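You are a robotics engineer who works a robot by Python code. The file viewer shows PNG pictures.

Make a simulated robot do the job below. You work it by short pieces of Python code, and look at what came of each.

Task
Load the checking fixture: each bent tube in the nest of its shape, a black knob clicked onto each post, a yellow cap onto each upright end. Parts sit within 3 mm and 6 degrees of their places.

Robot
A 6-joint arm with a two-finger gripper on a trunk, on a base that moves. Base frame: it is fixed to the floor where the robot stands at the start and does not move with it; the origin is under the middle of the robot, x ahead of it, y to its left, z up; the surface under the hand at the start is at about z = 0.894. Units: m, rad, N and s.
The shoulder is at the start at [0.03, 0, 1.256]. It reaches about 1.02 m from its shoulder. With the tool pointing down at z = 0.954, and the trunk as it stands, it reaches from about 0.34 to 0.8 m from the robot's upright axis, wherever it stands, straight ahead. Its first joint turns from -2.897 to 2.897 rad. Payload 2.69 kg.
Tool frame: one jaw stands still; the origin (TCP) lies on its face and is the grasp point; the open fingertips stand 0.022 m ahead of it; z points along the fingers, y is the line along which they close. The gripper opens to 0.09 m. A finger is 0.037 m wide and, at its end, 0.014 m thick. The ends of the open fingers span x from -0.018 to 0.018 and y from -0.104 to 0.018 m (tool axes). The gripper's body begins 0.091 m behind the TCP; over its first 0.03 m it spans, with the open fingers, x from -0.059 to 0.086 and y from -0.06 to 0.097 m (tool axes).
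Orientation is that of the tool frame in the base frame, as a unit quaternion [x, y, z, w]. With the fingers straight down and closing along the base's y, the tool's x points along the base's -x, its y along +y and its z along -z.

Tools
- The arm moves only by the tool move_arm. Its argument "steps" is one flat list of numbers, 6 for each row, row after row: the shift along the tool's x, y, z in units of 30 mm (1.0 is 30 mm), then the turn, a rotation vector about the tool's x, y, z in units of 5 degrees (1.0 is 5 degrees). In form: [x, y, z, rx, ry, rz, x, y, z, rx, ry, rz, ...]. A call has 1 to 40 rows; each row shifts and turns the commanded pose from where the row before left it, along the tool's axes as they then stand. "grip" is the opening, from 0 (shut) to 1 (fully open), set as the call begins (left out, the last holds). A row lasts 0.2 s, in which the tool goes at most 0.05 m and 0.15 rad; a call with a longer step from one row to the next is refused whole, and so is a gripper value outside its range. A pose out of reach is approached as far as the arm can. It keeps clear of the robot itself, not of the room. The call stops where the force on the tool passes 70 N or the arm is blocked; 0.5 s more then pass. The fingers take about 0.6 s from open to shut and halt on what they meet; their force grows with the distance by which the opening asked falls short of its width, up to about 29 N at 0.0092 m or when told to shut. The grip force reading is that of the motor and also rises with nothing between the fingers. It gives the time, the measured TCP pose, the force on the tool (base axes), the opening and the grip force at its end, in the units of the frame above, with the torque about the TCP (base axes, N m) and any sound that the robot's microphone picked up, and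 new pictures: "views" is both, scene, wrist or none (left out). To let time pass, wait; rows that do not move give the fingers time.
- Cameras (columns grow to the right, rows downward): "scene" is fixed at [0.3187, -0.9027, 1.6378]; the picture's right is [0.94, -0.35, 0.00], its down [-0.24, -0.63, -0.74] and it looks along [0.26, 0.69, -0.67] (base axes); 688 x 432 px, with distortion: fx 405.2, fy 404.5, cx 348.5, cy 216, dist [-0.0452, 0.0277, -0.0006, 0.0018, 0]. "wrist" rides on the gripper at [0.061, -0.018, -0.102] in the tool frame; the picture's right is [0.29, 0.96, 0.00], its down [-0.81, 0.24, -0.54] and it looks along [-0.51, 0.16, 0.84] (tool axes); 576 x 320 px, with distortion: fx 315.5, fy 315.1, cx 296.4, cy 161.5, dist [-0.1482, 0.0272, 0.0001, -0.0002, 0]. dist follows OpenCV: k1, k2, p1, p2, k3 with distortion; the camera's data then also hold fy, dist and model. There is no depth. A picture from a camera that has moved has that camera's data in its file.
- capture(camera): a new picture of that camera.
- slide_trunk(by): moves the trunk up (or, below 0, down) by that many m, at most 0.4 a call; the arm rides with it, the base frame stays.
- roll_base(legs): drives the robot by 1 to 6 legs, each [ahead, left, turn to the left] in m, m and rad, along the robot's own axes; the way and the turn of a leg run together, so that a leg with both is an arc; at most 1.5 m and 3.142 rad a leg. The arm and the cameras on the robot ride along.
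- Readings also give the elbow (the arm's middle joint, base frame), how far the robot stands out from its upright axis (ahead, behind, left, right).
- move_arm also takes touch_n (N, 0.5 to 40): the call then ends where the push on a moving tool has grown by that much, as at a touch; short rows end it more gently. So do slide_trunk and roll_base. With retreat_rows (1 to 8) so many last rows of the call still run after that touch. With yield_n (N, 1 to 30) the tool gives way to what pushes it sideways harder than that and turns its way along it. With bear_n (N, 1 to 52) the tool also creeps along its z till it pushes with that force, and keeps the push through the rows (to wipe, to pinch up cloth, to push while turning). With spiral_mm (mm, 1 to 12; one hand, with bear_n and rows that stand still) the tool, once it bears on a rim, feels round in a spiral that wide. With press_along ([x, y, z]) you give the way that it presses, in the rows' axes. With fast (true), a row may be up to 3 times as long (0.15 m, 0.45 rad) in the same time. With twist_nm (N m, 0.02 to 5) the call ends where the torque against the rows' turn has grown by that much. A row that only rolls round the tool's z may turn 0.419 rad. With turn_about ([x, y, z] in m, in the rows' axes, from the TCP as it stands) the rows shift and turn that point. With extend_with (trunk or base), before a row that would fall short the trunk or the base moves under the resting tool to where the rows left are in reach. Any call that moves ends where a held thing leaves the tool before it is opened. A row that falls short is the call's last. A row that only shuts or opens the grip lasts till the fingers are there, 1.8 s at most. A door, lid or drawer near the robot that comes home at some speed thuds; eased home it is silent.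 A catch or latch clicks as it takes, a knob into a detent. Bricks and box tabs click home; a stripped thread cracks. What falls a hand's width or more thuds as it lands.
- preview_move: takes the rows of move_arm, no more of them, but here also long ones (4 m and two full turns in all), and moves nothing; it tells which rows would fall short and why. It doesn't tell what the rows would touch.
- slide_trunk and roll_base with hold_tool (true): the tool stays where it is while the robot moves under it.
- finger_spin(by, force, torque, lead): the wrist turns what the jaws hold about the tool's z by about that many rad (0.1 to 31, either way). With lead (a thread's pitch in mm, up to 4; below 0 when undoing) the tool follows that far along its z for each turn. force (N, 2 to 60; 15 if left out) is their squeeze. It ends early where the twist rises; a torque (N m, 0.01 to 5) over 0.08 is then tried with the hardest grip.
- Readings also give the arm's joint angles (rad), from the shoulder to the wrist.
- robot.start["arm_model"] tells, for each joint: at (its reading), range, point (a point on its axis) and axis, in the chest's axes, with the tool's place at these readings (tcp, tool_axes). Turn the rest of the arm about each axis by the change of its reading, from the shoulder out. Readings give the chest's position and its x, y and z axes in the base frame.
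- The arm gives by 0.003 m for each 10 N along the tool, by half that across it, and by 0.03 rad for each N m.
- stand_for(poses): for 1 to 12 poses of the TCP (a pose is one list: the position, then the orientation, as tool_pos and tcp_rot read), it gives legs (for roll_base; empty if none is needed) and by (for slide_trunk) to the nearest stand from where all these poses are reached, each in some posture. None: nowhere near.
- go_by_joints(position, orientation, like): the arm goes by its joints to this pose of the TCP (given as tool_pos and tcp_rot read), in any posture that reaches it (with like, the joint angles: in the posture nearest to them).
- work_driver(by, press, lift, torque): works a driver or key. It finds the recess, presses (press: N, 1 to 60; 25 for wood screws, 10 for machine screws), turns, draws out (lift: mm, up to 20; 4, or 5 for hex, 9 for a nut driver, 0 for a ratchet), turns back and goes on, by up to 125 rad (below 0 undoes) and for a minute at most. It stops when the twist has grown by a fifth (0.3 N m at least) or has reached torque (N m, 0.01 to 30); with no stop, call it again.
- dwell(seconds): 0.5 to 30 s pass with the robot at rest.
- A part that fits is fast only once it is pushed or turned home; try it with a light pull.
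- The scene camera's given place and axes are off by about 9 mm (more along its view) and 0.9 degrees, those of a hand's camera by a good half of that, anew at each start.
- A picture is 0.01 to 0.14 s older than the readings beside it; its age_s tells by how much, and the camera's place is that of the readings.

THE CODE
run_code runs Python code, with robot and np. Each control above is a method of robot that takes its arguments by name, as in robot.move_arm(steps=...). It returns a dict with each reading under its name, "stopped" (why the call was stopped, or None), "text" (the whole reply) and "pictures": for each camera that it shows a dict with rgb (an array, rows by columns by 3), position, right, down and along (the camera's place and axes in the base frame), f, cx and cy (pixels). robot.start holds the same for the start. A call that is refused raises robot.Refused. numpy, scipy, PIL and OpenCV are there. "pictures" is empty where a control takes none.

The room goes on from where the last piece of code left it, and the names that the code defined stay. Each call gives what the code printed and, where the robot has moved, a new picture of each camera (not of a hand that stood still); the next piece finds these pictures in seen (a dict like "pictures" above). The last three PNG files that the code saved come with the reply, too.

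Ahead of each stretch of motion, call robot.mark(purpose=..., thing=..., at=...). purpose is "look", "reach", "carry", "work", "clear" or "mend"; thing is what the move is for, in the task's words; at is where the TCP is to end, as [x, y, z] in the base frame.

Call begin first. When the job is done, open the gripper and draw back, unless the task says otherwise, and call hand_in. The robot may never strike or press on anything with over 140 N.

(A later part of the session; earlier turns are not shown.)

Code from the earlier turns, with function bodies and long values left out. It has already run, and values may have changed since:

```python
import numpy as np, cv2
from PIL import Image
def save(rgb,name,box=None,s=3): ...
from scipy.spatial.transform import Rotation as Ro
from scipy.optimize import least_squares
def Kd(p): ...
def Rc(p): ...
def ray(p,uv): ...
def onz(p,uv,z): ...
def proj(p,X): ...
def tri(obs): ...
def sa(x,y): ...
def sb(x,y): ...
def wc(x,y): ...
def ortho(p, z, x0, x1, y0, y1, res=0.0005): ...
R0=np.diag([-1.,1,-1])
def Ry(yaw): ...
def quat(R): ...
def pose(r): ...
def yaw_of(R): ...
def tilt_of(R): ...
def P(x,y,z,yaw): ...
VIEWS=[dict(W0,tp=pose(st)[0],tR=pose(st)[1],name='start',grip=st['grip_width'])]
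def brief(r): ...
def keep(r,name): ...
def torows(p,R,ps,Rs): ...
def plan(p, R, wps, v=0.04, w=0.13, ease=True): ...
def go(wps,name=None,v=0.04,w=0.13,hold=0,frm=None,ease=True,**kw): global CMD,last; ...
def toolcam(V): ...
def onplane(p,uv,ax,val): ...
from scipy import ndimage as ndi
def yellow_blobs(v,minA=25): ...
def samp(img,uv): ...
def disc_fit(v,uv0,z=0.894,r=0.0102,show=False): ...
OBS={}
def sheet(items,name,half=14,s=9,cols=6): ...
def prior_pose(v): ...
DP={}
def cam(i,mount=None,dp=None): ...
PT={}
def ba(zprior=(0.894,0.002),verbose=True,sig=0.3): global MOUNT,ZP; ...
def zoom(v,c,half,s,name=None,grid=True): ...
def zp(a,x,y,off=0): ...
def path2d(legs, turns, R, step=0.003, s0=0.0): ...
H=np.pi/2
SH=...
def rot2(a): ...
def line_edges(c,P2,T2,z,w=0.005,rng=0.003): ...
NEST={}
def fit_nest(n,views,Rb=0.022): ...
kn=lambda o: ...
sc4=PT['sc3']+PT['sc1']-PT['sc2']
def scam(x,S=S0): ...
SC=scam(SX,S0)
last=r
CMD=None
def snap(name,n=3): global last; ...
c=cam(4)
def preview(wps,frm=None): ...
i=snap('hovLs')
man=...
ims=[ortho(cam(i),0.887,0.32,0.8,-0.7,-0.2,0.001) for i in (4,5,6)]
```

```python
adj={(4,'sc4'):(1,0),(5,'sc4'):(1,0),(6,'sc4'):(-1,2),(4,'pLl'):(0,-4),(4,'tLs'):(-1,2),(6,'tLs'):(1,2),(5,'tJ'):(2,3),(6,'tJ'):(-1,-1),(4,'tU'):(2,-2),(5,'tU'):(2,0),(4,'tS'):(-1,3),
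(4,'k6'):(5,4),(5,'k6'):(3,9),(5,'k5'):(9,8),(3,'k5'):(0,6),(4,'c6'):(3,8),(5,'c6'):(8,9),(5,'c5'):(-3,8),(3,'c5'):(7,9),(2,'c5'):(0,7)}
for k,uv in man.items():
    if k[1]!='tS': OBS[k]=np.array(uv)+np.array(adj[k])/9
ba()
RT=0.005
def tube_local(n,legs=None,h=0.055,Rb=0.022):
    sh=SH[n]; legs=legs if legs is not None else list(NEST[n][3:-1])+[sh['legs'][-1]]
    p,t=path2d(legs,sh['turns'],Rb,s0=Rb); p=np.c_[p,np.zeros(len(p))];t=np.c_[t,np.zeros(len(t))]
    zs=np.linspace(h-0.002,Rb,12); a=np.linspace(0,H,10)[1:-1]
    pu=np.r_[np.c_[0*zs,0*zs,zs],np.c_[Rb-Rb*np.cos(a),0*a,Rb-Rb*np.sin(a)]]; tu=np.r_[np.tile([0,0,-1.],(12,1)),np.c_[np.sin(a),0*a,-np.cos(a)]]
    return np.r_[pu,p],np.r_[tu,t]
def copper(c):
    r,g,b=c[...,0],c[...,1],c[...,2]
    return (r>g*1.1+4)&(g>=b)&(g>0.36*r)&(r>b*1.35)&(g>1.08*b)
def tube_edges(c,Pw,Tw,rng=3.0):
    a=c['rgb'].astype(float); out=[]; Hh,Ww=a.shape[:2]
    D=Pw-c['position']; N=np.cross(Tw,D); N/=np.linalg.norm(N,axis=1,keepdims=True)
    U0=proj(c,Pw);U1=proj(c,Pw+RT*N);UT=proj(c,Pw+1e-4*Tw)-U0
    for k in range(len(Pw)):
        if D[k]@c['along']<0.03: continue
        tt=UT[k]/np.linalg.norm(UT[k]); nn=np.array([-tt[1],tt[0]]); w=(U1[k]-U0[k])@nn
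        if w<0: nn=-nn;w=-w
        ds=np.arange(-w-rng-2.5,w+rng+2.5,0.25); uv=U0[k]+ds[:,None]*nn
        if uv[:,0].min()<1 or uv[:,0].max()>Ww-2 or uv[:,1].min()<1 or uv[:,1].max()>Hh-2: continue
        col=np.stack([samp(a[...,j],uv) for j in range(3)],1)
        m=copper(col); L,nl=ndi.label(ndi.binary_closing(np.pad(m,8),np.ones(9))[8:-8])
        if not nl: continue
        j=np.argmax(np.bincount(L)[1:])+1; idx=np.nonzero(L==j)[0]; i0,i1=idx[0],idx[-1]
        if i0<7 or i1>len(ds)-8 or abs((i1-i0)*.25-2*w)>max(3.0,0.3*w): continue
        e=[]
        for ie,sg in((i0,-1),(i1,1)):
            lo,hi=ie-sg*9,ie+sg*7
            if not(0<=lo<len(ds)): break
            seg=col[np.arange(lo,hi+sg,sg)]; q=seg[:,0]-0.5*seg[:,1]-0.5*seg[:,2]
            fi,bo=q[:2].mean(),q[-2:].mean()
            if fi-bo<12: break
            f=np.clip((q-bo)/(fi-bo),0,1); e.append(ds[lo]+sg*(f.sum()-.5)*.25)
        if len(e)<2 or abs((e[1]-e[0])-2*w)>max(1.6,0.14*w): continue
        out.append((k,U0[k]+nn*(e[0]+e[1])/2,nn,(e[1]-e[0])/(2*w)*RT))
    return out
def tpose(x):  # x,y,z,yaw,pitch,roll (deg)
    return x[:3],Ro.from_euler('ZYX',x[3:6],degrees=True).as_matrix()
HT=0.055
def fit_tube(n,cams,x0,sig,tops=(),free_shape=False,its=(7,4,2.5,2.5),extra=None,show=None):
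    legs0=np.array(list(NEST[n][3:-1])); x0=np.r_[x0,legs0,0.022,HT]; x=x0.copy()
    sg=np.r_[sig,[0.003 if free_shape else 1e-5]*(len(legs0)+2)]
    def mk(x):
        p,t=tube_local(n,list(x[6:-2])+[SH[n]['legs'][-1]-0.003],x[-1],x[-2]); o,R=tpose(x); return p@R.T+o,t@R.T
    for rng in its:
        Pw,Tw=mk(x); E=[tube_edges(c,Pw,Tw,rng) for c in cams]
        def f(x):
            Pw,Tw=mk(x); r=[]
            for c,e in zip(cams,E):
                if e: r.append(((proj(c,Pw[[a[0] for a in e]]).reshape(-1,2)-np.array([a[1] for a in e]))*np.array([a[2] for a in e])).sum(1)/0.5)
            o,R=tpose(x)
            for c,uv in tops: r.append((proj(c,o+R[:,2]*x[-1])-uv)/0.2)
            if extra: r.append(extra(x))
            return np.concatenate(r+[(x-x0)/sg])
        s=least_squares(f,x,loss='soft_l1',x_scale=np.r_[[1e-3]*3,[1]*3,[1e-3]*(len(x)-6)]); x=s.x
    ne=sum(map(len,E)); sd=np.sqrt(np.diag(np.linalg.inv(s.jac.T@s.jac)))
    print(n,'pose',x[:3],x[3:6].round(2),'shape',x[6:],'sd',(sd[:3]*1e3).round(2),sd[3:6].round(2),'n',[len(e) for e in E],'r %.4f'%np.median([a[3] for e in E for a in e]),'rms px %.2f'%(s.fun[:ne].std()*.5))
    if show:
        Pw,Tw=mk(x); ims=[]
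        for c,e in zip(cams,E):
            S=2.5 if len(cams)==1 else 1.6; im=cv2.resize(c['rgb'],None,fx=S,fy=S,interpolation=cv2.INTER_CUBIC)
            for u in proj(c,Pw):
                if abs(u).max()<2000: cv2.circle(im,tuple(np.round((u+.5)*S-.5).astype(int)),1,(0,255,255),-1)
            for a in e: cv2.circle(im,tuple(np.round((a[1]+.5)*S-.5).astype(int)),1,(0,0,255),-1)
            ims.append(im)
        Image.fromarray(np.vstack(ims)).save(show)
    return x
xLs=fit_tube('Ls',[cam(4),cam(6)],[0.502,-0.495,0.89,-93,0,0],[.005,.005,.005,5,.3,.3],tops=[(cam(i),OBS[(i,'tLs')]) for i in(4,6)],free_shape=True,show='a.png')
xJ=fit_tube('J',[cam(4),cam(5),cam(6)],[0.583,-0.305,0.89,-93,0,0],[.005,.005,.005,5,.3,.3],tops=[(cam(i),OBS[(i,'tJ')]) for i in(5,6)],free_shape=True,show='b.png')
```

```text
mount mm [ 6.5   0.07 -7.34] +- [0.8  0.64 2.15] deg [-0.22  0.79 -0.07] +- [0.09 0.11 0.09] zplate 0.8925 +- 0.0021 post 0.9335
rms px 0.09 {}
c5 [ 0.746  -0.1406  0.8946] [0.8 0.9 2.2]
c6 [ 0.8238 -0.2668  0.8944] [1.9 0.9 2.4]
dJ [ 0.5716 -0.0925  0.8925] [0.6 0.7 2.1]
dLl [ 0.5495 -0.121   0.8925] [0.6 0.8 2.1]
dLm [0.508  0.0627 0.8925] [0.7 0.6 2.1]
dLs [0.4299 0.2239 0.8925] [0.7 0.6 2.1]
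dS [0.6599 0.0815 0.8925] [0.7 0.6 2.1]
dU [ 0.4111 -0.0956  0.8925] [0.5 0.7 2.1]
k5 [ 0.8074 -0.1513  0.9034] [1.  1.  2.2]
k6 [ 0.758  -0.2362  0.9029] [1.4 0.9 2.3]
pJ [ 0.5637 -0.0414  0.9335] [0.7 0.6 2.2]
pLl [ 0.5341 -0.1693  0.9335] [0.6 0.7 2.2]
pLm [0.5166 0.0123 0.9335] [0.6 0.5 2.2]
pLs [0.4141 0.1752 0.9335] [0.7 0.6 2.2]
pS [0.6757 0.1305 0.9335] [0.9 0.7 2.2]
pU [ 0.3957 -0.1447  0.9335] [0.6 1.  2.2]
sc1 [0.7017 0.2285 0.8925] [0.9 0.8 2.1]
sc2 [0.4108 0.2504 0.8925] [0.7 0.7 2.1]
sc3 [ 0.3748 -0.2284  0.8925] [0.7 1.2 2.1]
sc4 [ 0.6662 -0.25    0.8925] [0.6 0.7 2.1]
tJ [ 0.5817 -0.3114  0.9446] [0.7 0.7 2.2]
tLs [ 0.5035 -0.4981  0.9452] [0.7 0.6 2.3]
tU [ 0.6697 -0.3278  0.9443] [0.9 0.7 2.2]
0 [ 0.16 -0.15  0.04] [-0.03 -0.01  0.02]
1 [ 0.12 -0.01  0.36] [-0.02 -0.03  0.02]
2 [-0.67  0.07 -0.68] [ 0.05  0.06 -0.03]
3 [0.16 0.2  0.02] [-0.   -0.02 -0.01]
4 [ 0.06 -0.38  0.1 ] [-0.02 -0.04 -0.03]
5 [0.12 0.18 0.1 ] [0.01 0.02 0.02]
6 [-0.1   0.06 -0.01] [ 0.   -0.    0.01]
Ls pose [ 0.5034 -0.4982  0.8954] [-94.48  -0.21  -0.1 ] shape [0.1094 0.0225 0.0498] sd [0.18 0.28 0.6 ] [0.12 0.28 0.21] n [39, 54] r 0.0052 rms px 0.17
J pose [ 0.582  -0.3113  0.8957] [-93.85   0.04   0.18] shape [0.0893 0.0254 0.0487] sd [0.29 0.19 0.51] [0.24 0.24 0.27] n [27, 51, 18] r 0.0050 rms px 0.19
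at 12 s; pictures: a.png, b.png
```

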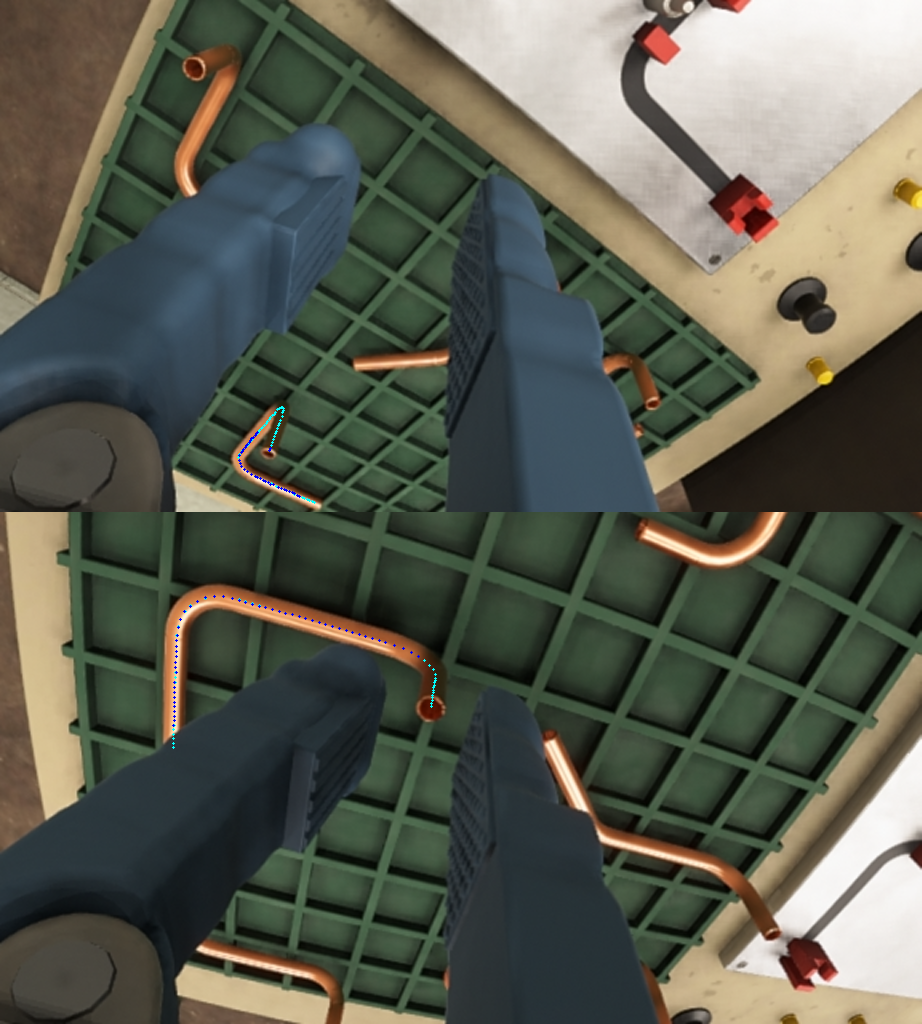

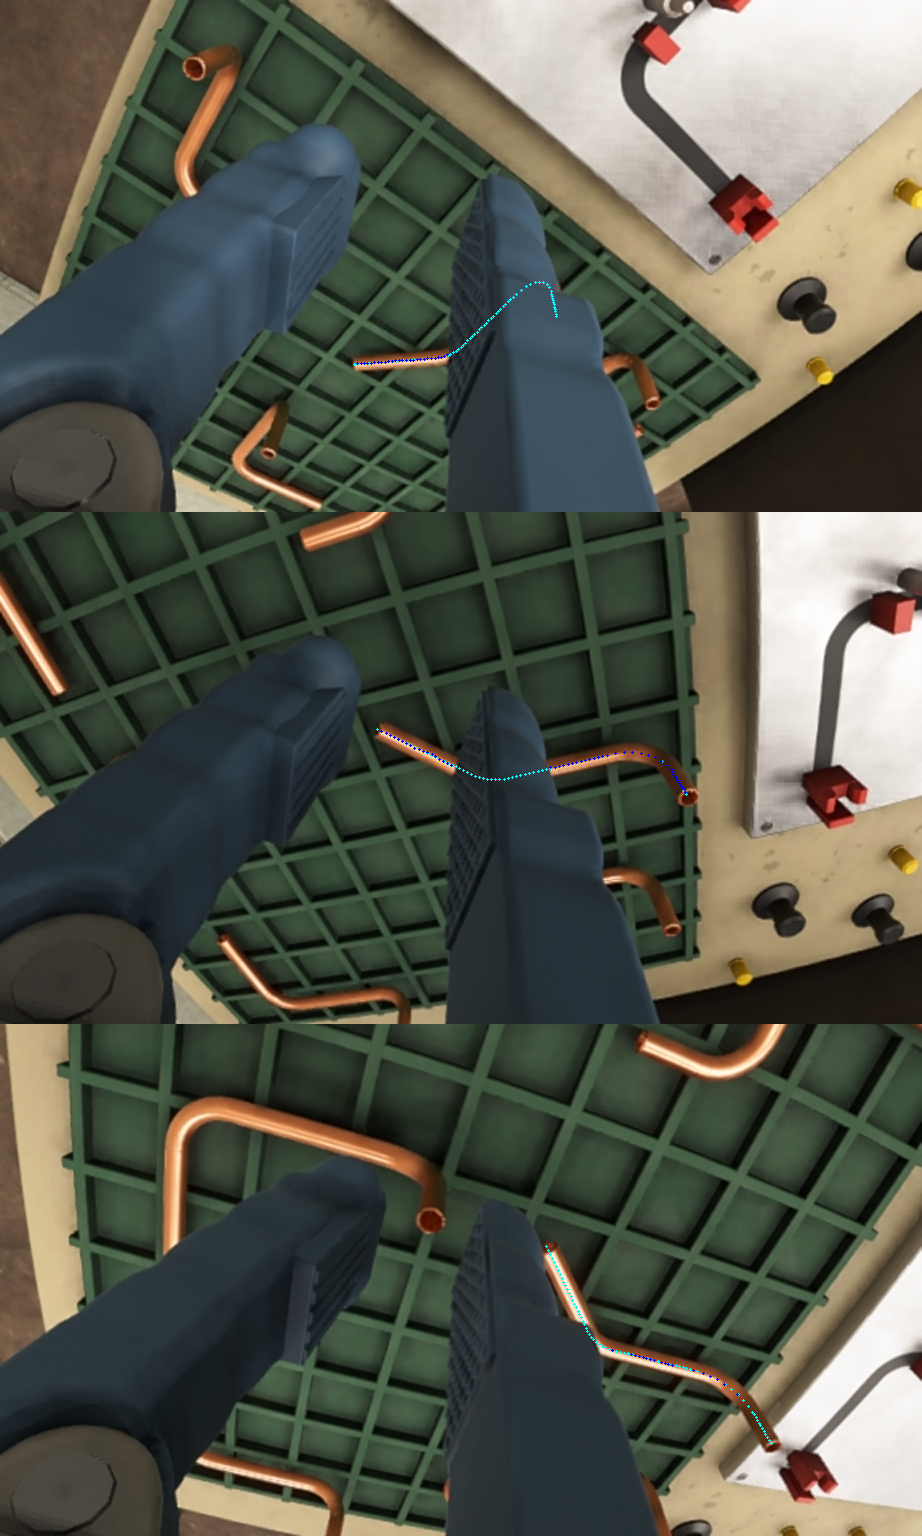

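```python
def tcam(i):
    c=cam(i); R=c['tR']; q=dict(c); q['position']=R.T@(c['position']-c['tp'])
    for k in('right','down','along'): q[k]=R.T@c[k]
    return q
def bright(v,g=0.5):
    return dict(v,rgb=(255*(v['rgb']/255.)**g).clip(0,255).astype(np.uint8))
t1,a1=zoom(bright(VIEWS[4]),(305,195),(45,95),6); t2,a2=zoom(bright(VIEWS[4]),(190,155),(50,95),6); t3,a3=zoom(bright(VIEWS[6]),(205,155),(50,95),6)
print(a1,a2,a3); Image.fromarray(np.hstack([t1,t2,t3])).save('a.png')
t4,a4=zoom(bright(VIEWS[0]),(55,140),(55,95),6,'b.png'); print(a4)
q=tcam(4); print(q['position'])
# fixed pad rectified onto the plane y=0: x across, z down
xs=np.arange(-0.03,0.03,1e-4); zs=np.arange(-0.06,0.035,1e-4); X,Z=np.meshgrid(xs,zs)
uv=proj(q,np.c_[X.ravel(),0*X.ravel(),Z.ravel()]).astype(np.float32)
im=cv2.remap(bright(VIEWS[4])['rgb'],uv[:,0].reshape(X.shape),uv[:,1].reshape(X.shape),cv2.INTER_CUBIC)
for x in(-0.018,0,0.018): cv2.line(im,(int((x+.03)/1e-4),0),(int((x+.03)/1e-4),950),(255,255,0),1)
for z in(-0.02,0,0.022): cv2.line(im,(0,int((z+.06)/1e-4)),(600,int((z+.06)/1e-4)),(255,255,0),1)
Image.fromarray(im).save('c.png')
```

```text
(260, 100, 6) (140, 60, 6) (155, 60, 6)
(0, 45, 6)
[ 0.0673 -0.0183 -0.11  ]
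at 12 s; pictures: a.png, b.png, c.png
```

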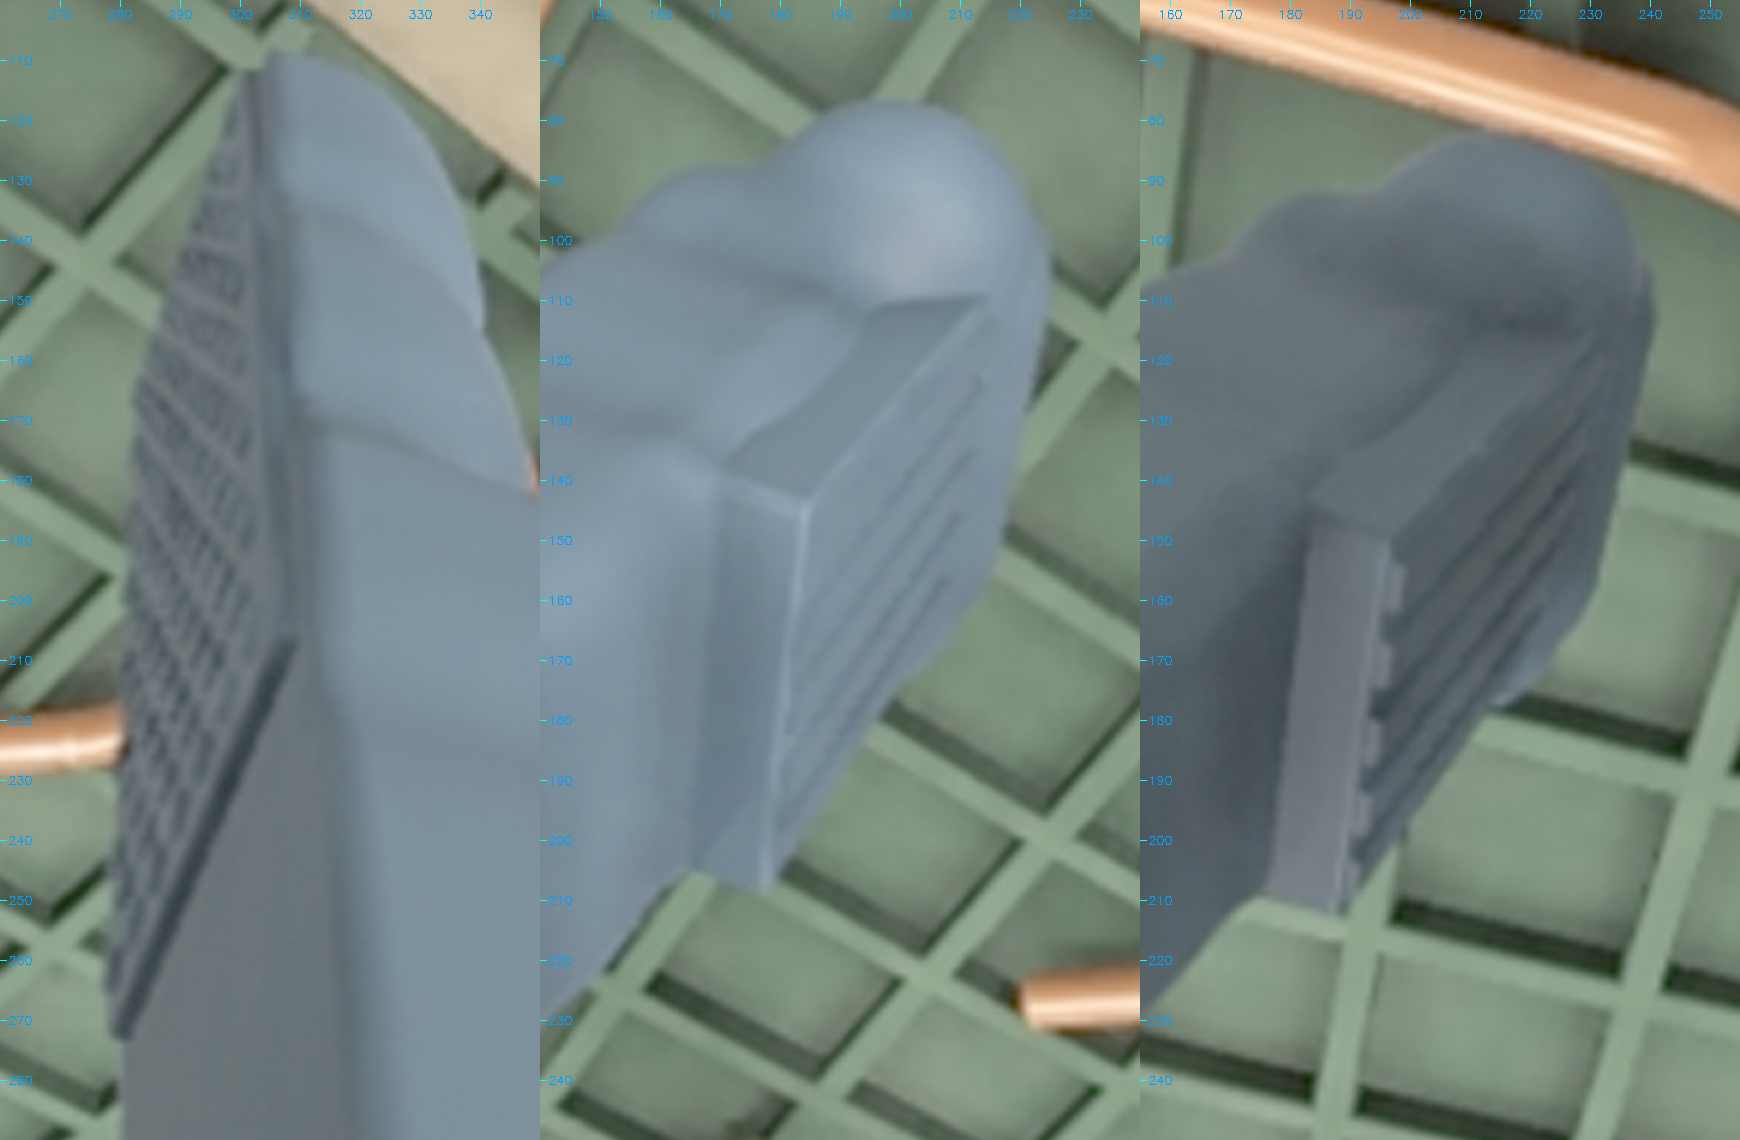

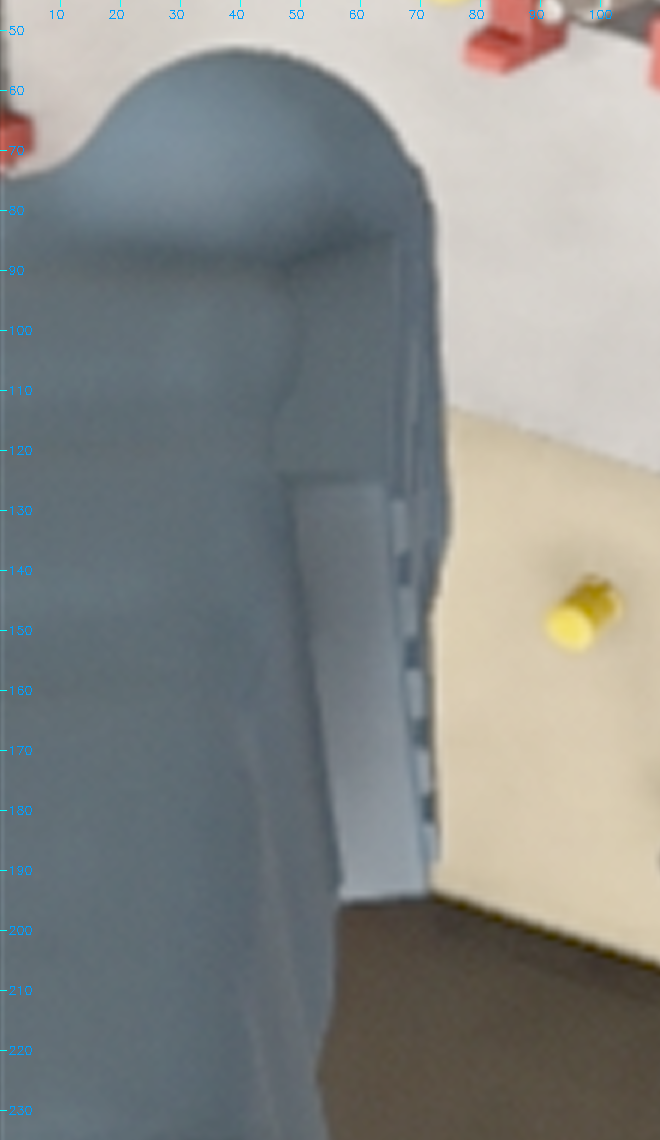

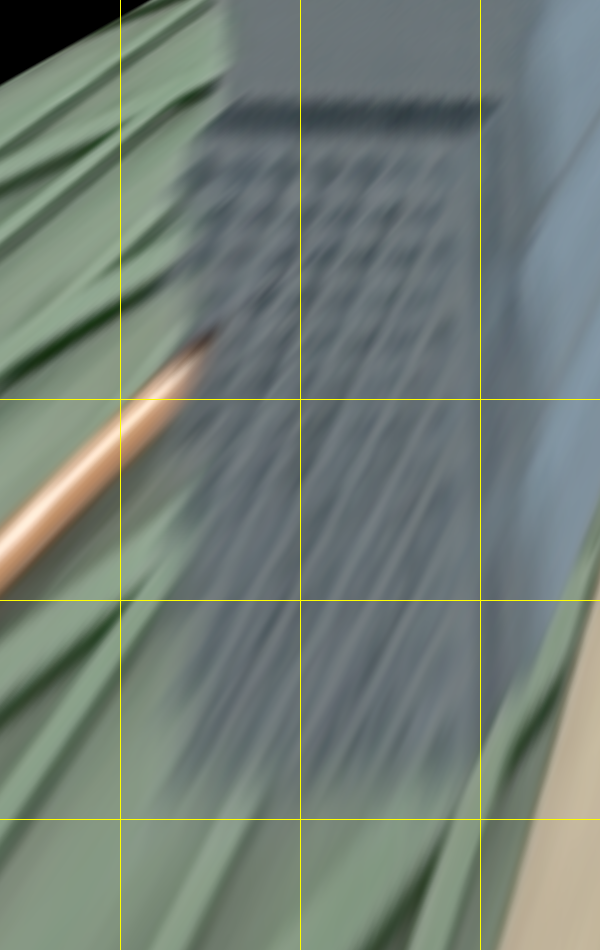

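```python
for i,(rn,rf,fn,tip) in {0:((65,125),(71,193),(66,84),(40,53)),4:((184,145),(178,208),(215,110),(198,77)),6:((196,150),(189,212),(230,116),(215,82))}.items():
    q=tcam(i)
    s=least_squares(lambda x:np.r_[proj(q,[x[0],x[1],x[2]])-rn,proj(q,[-x[0],x[1],x[2]])-rf],[.012,-.03,-.02],x_scale=1e-3)
    print(VIEWS[i]['grip'],'rear corner',s.x,s.fun.round(1),'front',onplane(q,fn,0,s.x[0]),'tip on x=.012',onplane(q,tip,0,.012),'x=.016',onplane(q,tip,0,.016))
print(onplane(tcam(4),(307,109),0,0.016),onplane(tcam(4),(300,112),0,0.015))
```

```text
0.0901 rear corner [ 0.0132 -0.0732 -0.0308] [-0.6  0.   0.7 -0.1] front [ 0.0132 -0.0894 -0.0047] tip on x=.012 [ 0.012  -0.1191  0.021 ] x=.016 [ 0.016  -0.1118  0.0115]
0.0312 rear corner [ 0.0133 -0.0373 -0.0253] [ 0.7  0.1 -0.8 -0.1] front [ 0.0133 -0.0342  0.0049] tip on x=.012 [ 0.012  -0.0501  0.0393] x=.016 [ 0.016  -0.0478  0.0285]
0.024 rear corner [ 0.0131 -0.0332 -0.0262] [ 0.9  0.1 -1.  -0.1] front [ 0.0131 -0.0279  0.0034] tip on x=.012 [ 0.012  -0.0414  0.0386] x=.016 [ 0.016  -0.0398  0.0278]
[0.016  0.0037 0.0255] [0.015  0.0005 0.0221]
at 12 s; pictures: none, as the robot has not moved
```

```python
def refit_nests():
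    for n in SH:
        SH[n]['legs']=list(NEST[n][3:-1])+[SH[n]['legs'][-1]]
        fit_nest(n,[i for i in range(len(VIEWS)) if i in DP])
refit_nests(); HT=0.0495
def here(i):
    c=cam(i); return c['tp'],c['tR']
R=Ry(xLs[3]+90); g=np.r_[xLs[:2],0.941]+R[:,1]*0.0056
robot.mark(purpose='reach',thing='bent tube (short L)',at=list(g))
r=go([(g+R[:,1]*0.0028+[0,0,0.025],R),(g+R[:,1]*0.002+[0,0,0.008],R),(g,R)],frm=here(6),v=0.012,hold=1); i=snap('atLs'); save(VIEWS[i]['rgb'],'a.png',None,2.5)
x=fit_tube('Ls',[cam(i)],xLs[:6],[.003,.003,.001,2,.3,.3],show='b.png')
p,R_=here(i); print('tube in tool',R_.T@(x[:3]-p))
```

```text
Ls [  0.43     0.2239 -94.3357   0.1097   0.0222] n 63 w 0.0116 rms 0.15
Lm [  0.5081   0.0627 -94.1972   0.1097   0.0224] n 76 w 0.0116 rms 0.06
Ll [  0.5495  -0.121  -94.2445   0.088    0.0226] n 84 w 0.0115 rms 0.27
U [  0.4111  -0.0956 -94.3102   0.1153   0.0698   0.0227] n 20 w 0.0113 rms 0.06
S [ 0.66    0.0815 85.7901  0.088   0.0557  0.0222] n 126 w 0.0112 rms 0.12
J [ 0.5717 -0.0925 85.7139  0.0901  0.0232] n 56 w 0.0114 rms 0.06
t 13.8 p [ 0.5055 -0.4934  0.9402] yaw -4.59 tilt [-0.12 -0.22] F [-0.9, 0.8, 0.6] T [-0.02, -0.02, -0.02] w 0.024 ff 0.1 stop None {}
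   err mm [ 1.7 -0.7 -0.8] deg [-0.22  0.12 -0.1 ] rows 6
view 7 atLs [array([ 0.4431, -0.5063,  1.0433]), array([ 0.4431, -0.5063,  1.0433]), array([ 0.4431, -0.5063,  1.0433])]
Ls pose [ 0.5041 -0.4988  0.8947] [-94.44  -0.18  -0.11] shape [0.1097 0.022  0.0495] sd [0.39 0.15 0.76] [0.19 0.26 0.3 ] n [26] r 0.0050 rms px 0.27
tube in tool [ 0.0006 -0.0053  0.0456]
at 14 s; pictures: scene, wrist, a.png, b.png
```

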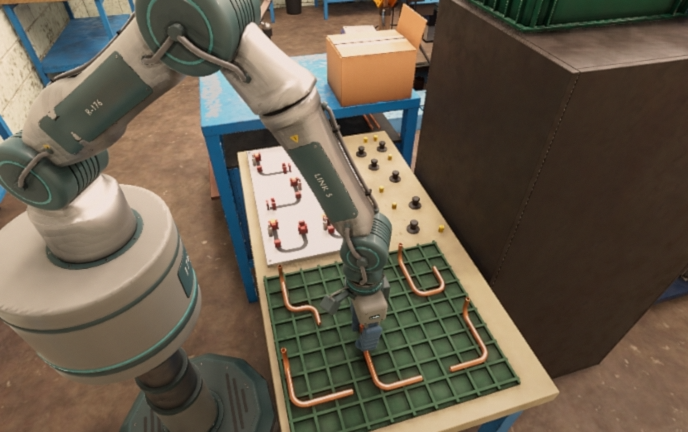

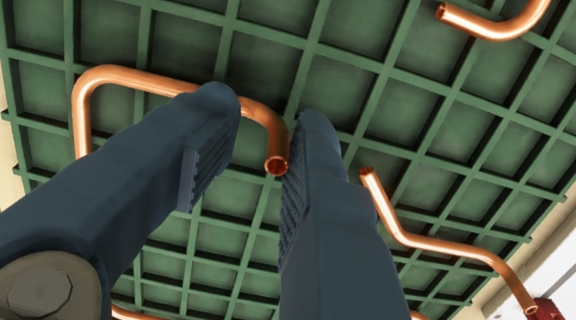

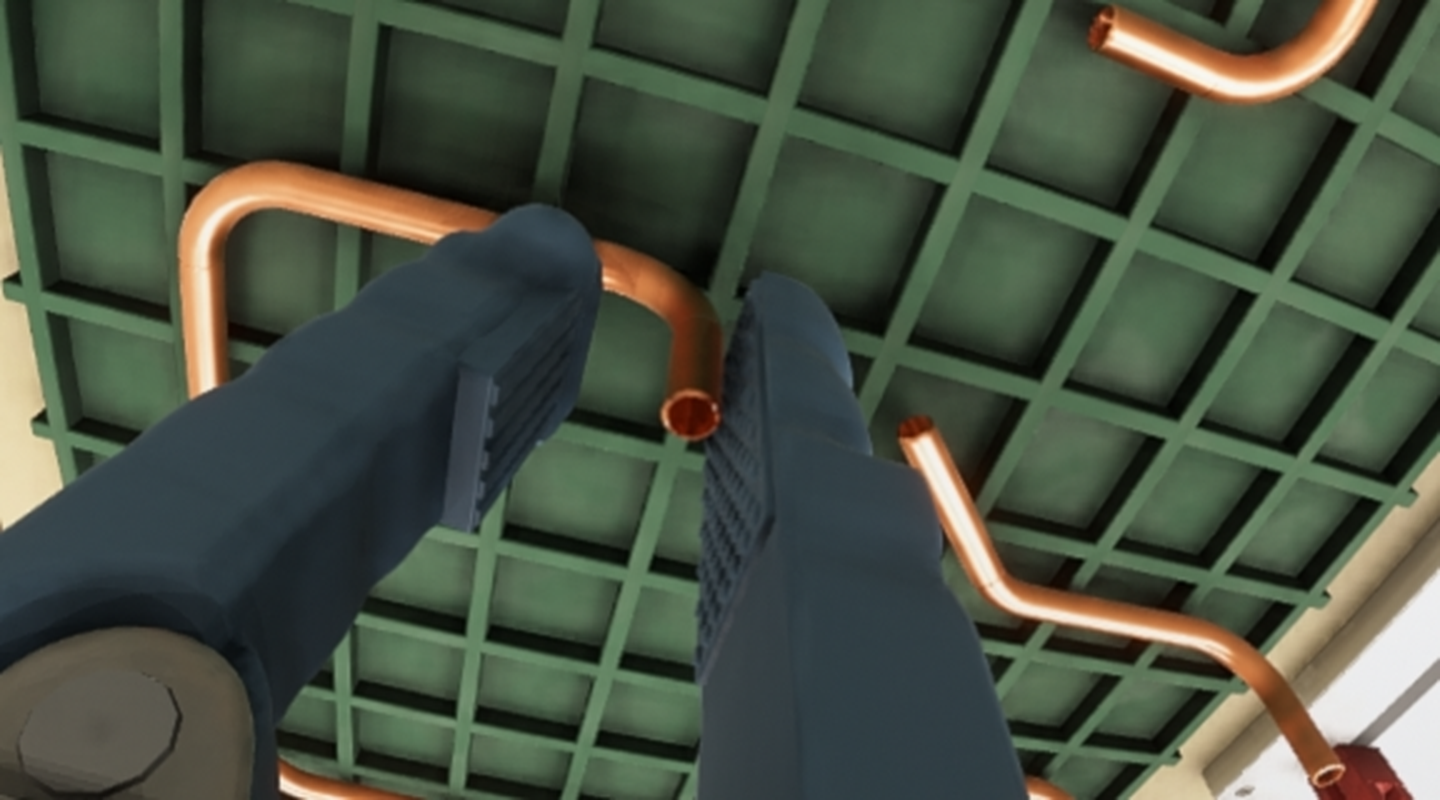

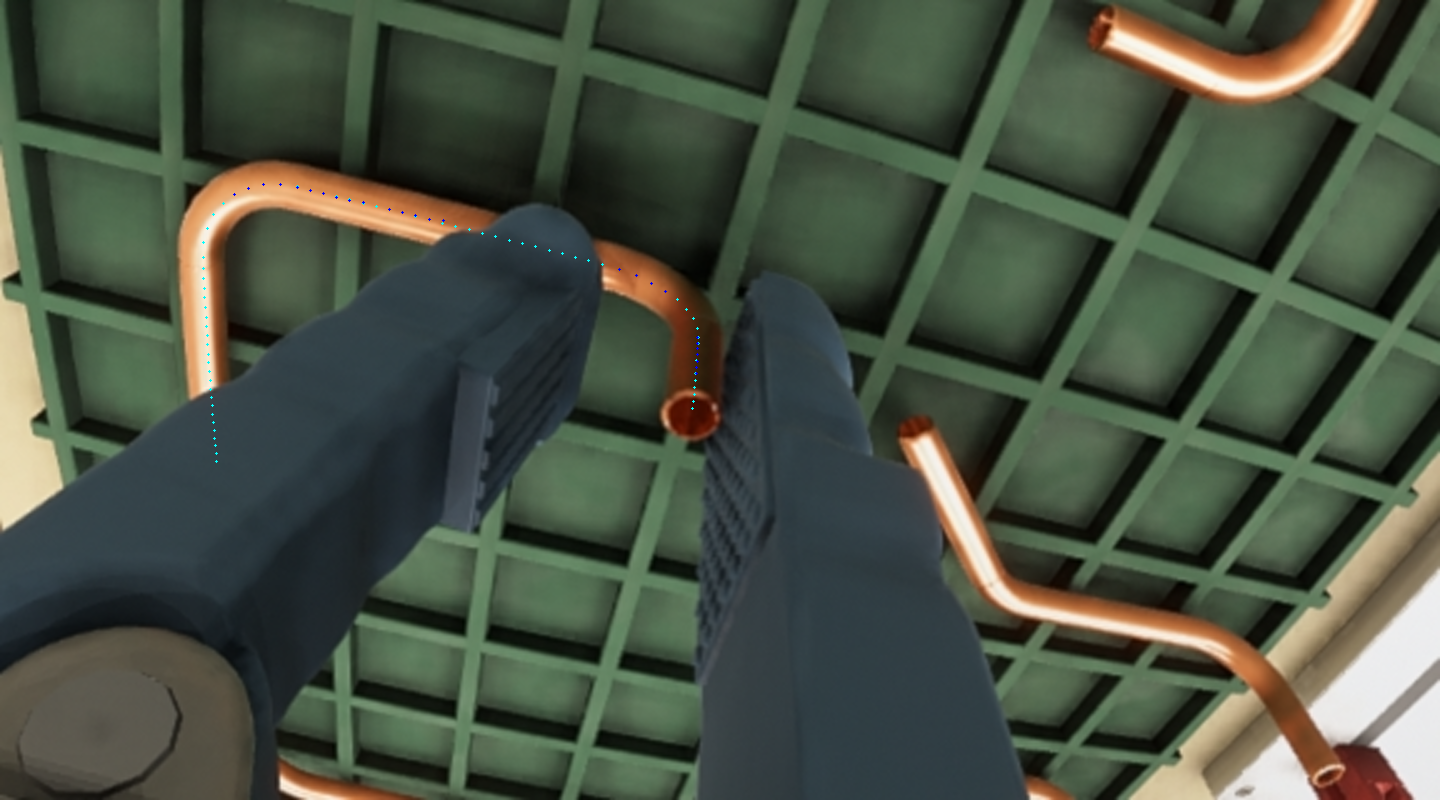

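```python
def copper(c):
    r,g,b=c[...,0],c[...,1],c[...,2]
    return (r>g*1.1+4)&(g>=b)&(g>0.36*r)&(r>b*1.35)&(g>1.08*b)
import inspect
def tube_edges(c,Pw,Tw,rng=3.0):
    a=c['rgb'].astype(float); out=[]; Hh,Ww=a.shape[:2]
    D=Pw-c['position']; N=np.cross(Tw,D); N/=np.linalg.norm(N,axis=1,keepdims=True)
    U0=proj(c,Pw);U1=proj(c,Pw+RT*N);UT=proj(c,Pw+1e-4*Tw)-U0
    for k in range(len(Pw)):
        if D[k]@c['along']<0.03: continue
        tt=UT[k]/np.linalg.norm(UT[k]); nn=np.array([-tt[1],tt[0]]); w=(U1[k]-U0[k])@nn
        if w<0: nn=-nn;w=-w
        ds=np.arange(-w-rng-2.5,w+rng+2.5,0.25); uv=U0[k]+ds[:,None]*nn
        if uv[:,0].min()<1 or uv[:,0].max()>Ww-2 or uv[:,1].min()<1 or uv[:,1].max()>Hh-2: continue
        col=np.stack([samp(a[...,j],uv) for j in range(3)],1)
        idx=np.nonzero(copper(col))[0]
        if len(idx)<max(8,3*w): continue
        i0,i1=idx[0],idx[-1]
        if i0<7 or i1>len(ds)-8 or abs((i1-i0)*.25-2*w)>max(3.0,0.3*w): continue
        e=[]
        for ie,sg in((i0,-1),(i1,1)):
            lo,hi=ie-sg*9,ie+sg*7
            if not(0<=lo<len(ds)): break
            seg=col[np.arange(lo,hi+sg,sg)]; q=seg[:,0]-0.5*seg[:,1]-0.5*seg[:,2]
            fi,bo=q[:2].mean(),q[-2:].mean()
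            if fi-bo<12: break
            f=np.clip((q-bo)/(fi-bo),0,1); e.append(ds[lo]+sg*(f.sum()-.5)*.25)
        if len(e)<2 or abs((e[1]-e[0])-2*w)>max(1.6,0.14*w): continue
        out.append((k,U0[k]+nn*(e[0]+e[1])/2,nn,(e[1]-e[0])/(2*w)*RT))
    return out
def grip(g,n=1):
    global last
    r=robot.move_arm(steps=[0.]*6*n,grip=g); last=r; brief(r); return r
r=grip(0.0); i=snap('grLs'); 
x=fit_tube('Ls',[cam(i)],xLs[:6],[.003,.003,.001,4,2,2],show='b.png')
p,R_=here(i); print('tube in tool',R_.T@(x[:3]-p))
zoom(bright(VIEWS[i],.7),(270,160),(70,80),7,'a.png')
```

```text
t 14.6 p [ 0.5045 -0.4932  0.9394] yaw -4.59 tilt [-0.23 -0.11] F [-0.1, -0.2, -0.8] T [0.05, 0.0, -0.02] w 0.0081 ff 29.3 stop None {'mean force': [-0.04, -0.03, -0.03]}
view 8 grLs [array([ 0.4441, -0.5062,  1.0422]), array([ 0.4441, -0.5062,  1.0422]), array([ 0.4441, -0.5062,  1.0422])]
Ls pose [ 0.5033 -0.4973  0.8954] [-94.21  -1.     0.36] shape [0.1097 0.022  0.0495] sd [0.5  1.32 0.97] [0.62 1.15 1.11] n [40] r 0.0050 rms px 0.19
tube in tool [ 0.0015 -0.0042  0.044 ]
at 15 s; pictures: scene, wrist, b.png, a.png
```

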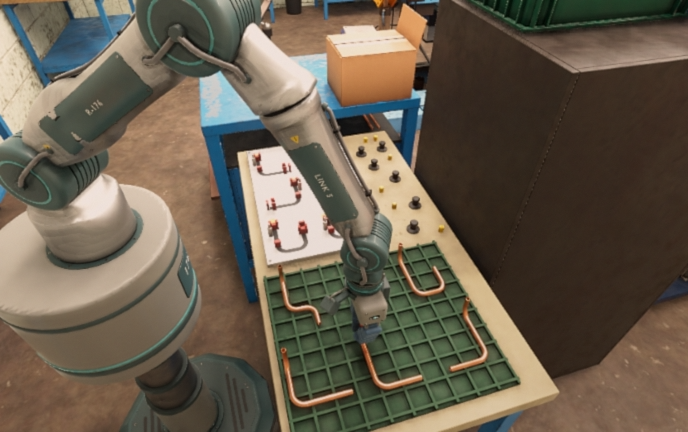

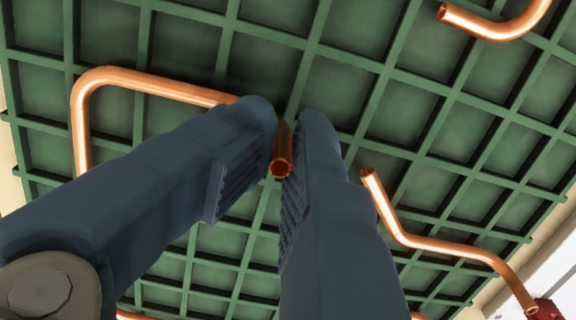

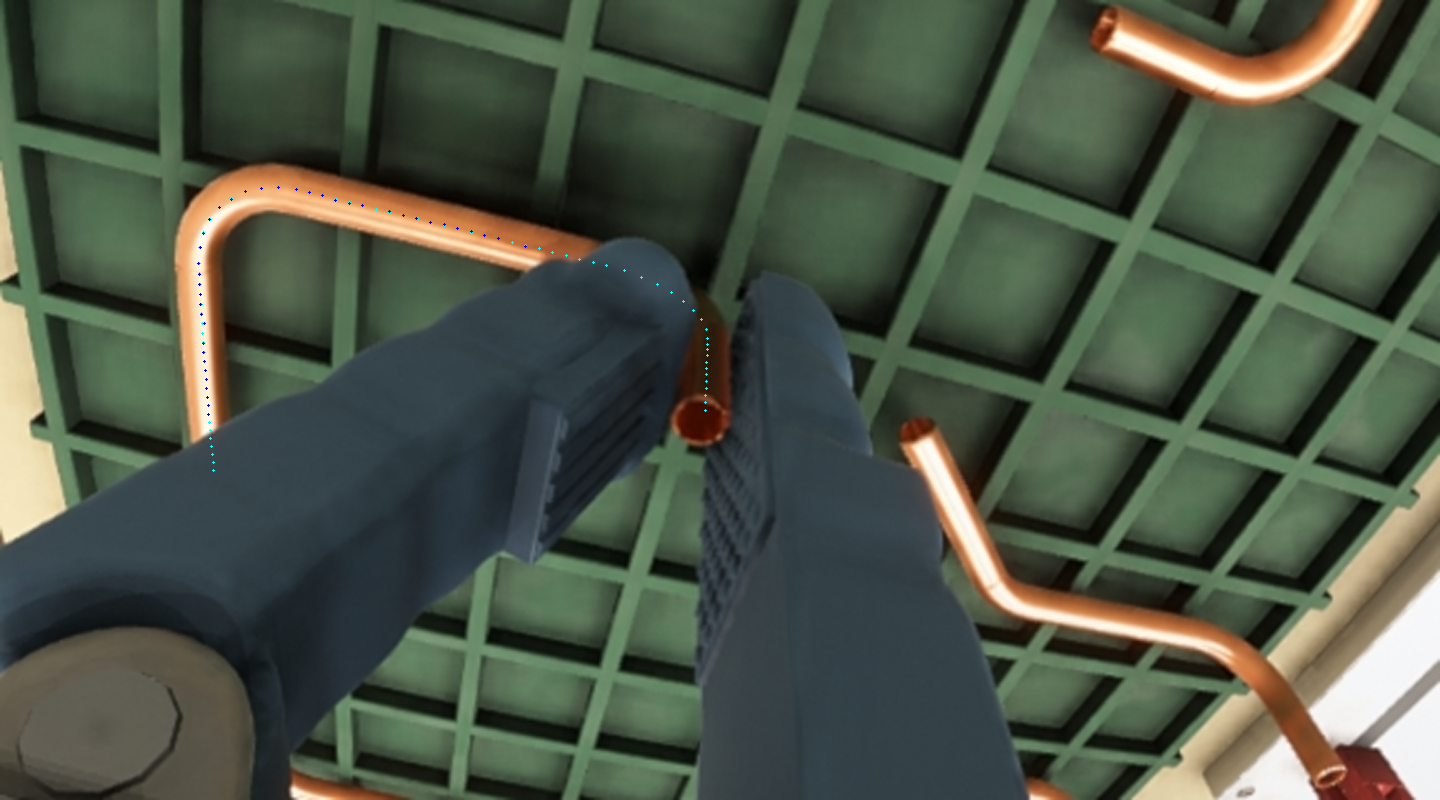

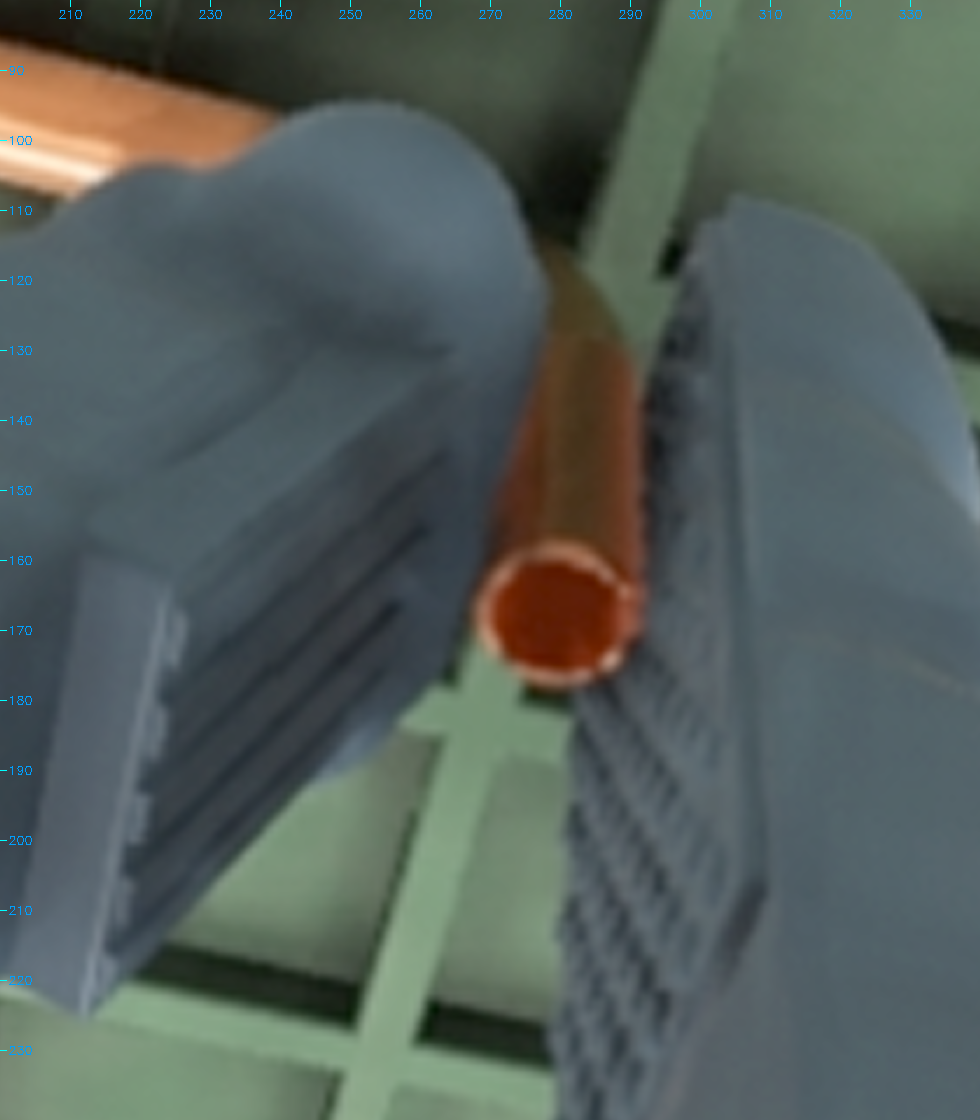

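```python
def hcam(i):
    q=tcam(i); o=dict(q); 
    for k in('position','right','down','along'): o[k]=R0@q[k]
    return o
def rim(c,X,axis=np.array([0,0,1.]),rng=4):
    # centre of the bright end ring by a template search
    a=c['rgb'].astype(float); G=ndi.gaussian_filter(a[...,0]*0.4+a[...,1]*0.6,0.5)
    e1=np.cross(axis,[1,0,0]);e1/=np.linalg.norm(e1);e2=np.cross(axis,e1); th=np.linspace(0,2*np.pi,48,endpoint=False)
    ring=lambda r:proj(c,X+r*(np.outer(np.cos(th),e1)+np.outer(np.sin(th),e2)))
    A,B=ring(0.0046),ring(0.0032); u0=proj(c,X); best=np.zeros(2)
    for st_,rg in((0.5,rng),(0.1,0.6)):
        g=np.arange(-rg,rg+1e-6,st_); D=np.stack(np.meshgrid(g,g),-1).reshape(-1,2)+best
        sc=np.log(samp(G,A[None]+D[:,None])+5).mean(1)-np.log(samp(G,B[None]+D[:,None])+5).mean(1); best=D[np.argmax(sc)]
    return u0+best,sc.max()
def inhand(n,i,x0,show='b.png'):
    c=hcam(i); o,R=tpose(x0); uv,sc=rim(c,o+R[:,2]*HT,R[:,2],6)
    pin0=o+R[:,2]*0.025
    def extra(x):
        o,R=tpose(x); return (o+R[:,2]*0.025-pin0)/np.array([.0008,.001,.0007])
    x=fit_tube(n,[c],x0,[.01,.01,.01,5,3,3],tops=[(c,uv)],extra=extra,show=show); o,R=tpose(x)
    print('   rim',uv.round(1),'%.2f'%sc,'pinch pt',o+R[:,2]*0.025,'top',o+R[:,2]*HT); return x[:6]
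h0=inhand('Ls',8,np.array([-0.0008,-0.0042,-0.0452,-90,0,0]))
robot.mark(purpose='carry',thing='bent tube (short L)',at=[0.43,0.228,0.958])
p,R=CMD
r=go([(p+[0,0,0.05],R),(p+[-0.01,0.06,0.078],R)],v=0.025,hold=2); i=snap('liftLs')
h1=inhand('Ls',i,h0)
```

```text
Ls pose [-0.0006 -0.0048 -0.045 ] [-89.98  -0.96  -0.38] shape [0.1097 0.022  0.0495] sd [0.34 0.16 0.67] [0.17 0.27 0.29] n [40] r 0.0050 rms px 0.29
   rim [279.4 168.1] 0.41 pinch pt [-0.0004 -0.0044 -0.02  ] top [-0.0002 -0.004   0.0045]
t 16.4 p [ 0.496  -0.4336  1.019 ] yaw -4.59 tilt [-0.23 -0.11] F [0.3, -0.1, -0.3] T [0.02, 0.01, -0.02] w 0.0081 ff 28.9 stop None {'mean force': [0.14, 0.46, -0.33]}
   err mm [ 2.2 -0.9  0. ] deg [-0.11  0.23 -0.1 ] rows 8
view 9 liftLs [array([ 0.4339, -0.4466,  1.1236]), array([ 0.4339, -0.4466,  1.1236]), array([ 0.4339, -0.4466,  1.1236])]
Ls pose [-0.0006 -0.0051 -0.045 ] [-89.84  -1.07  -0.37] shape [0.1097 0.022  0.0495] sd [0.32 0.15 0.63] [0.15 0.25 0.27] n [45] r 0.0048 rms px 0.23
   rim [278.9 167.9] 0.41 pinch pt [-0.0004 -0.0047 -0.02  ] top [-0.0003 -0.0042  0.0045]
at 16 s; pictures: scene, wrist, b.png
```

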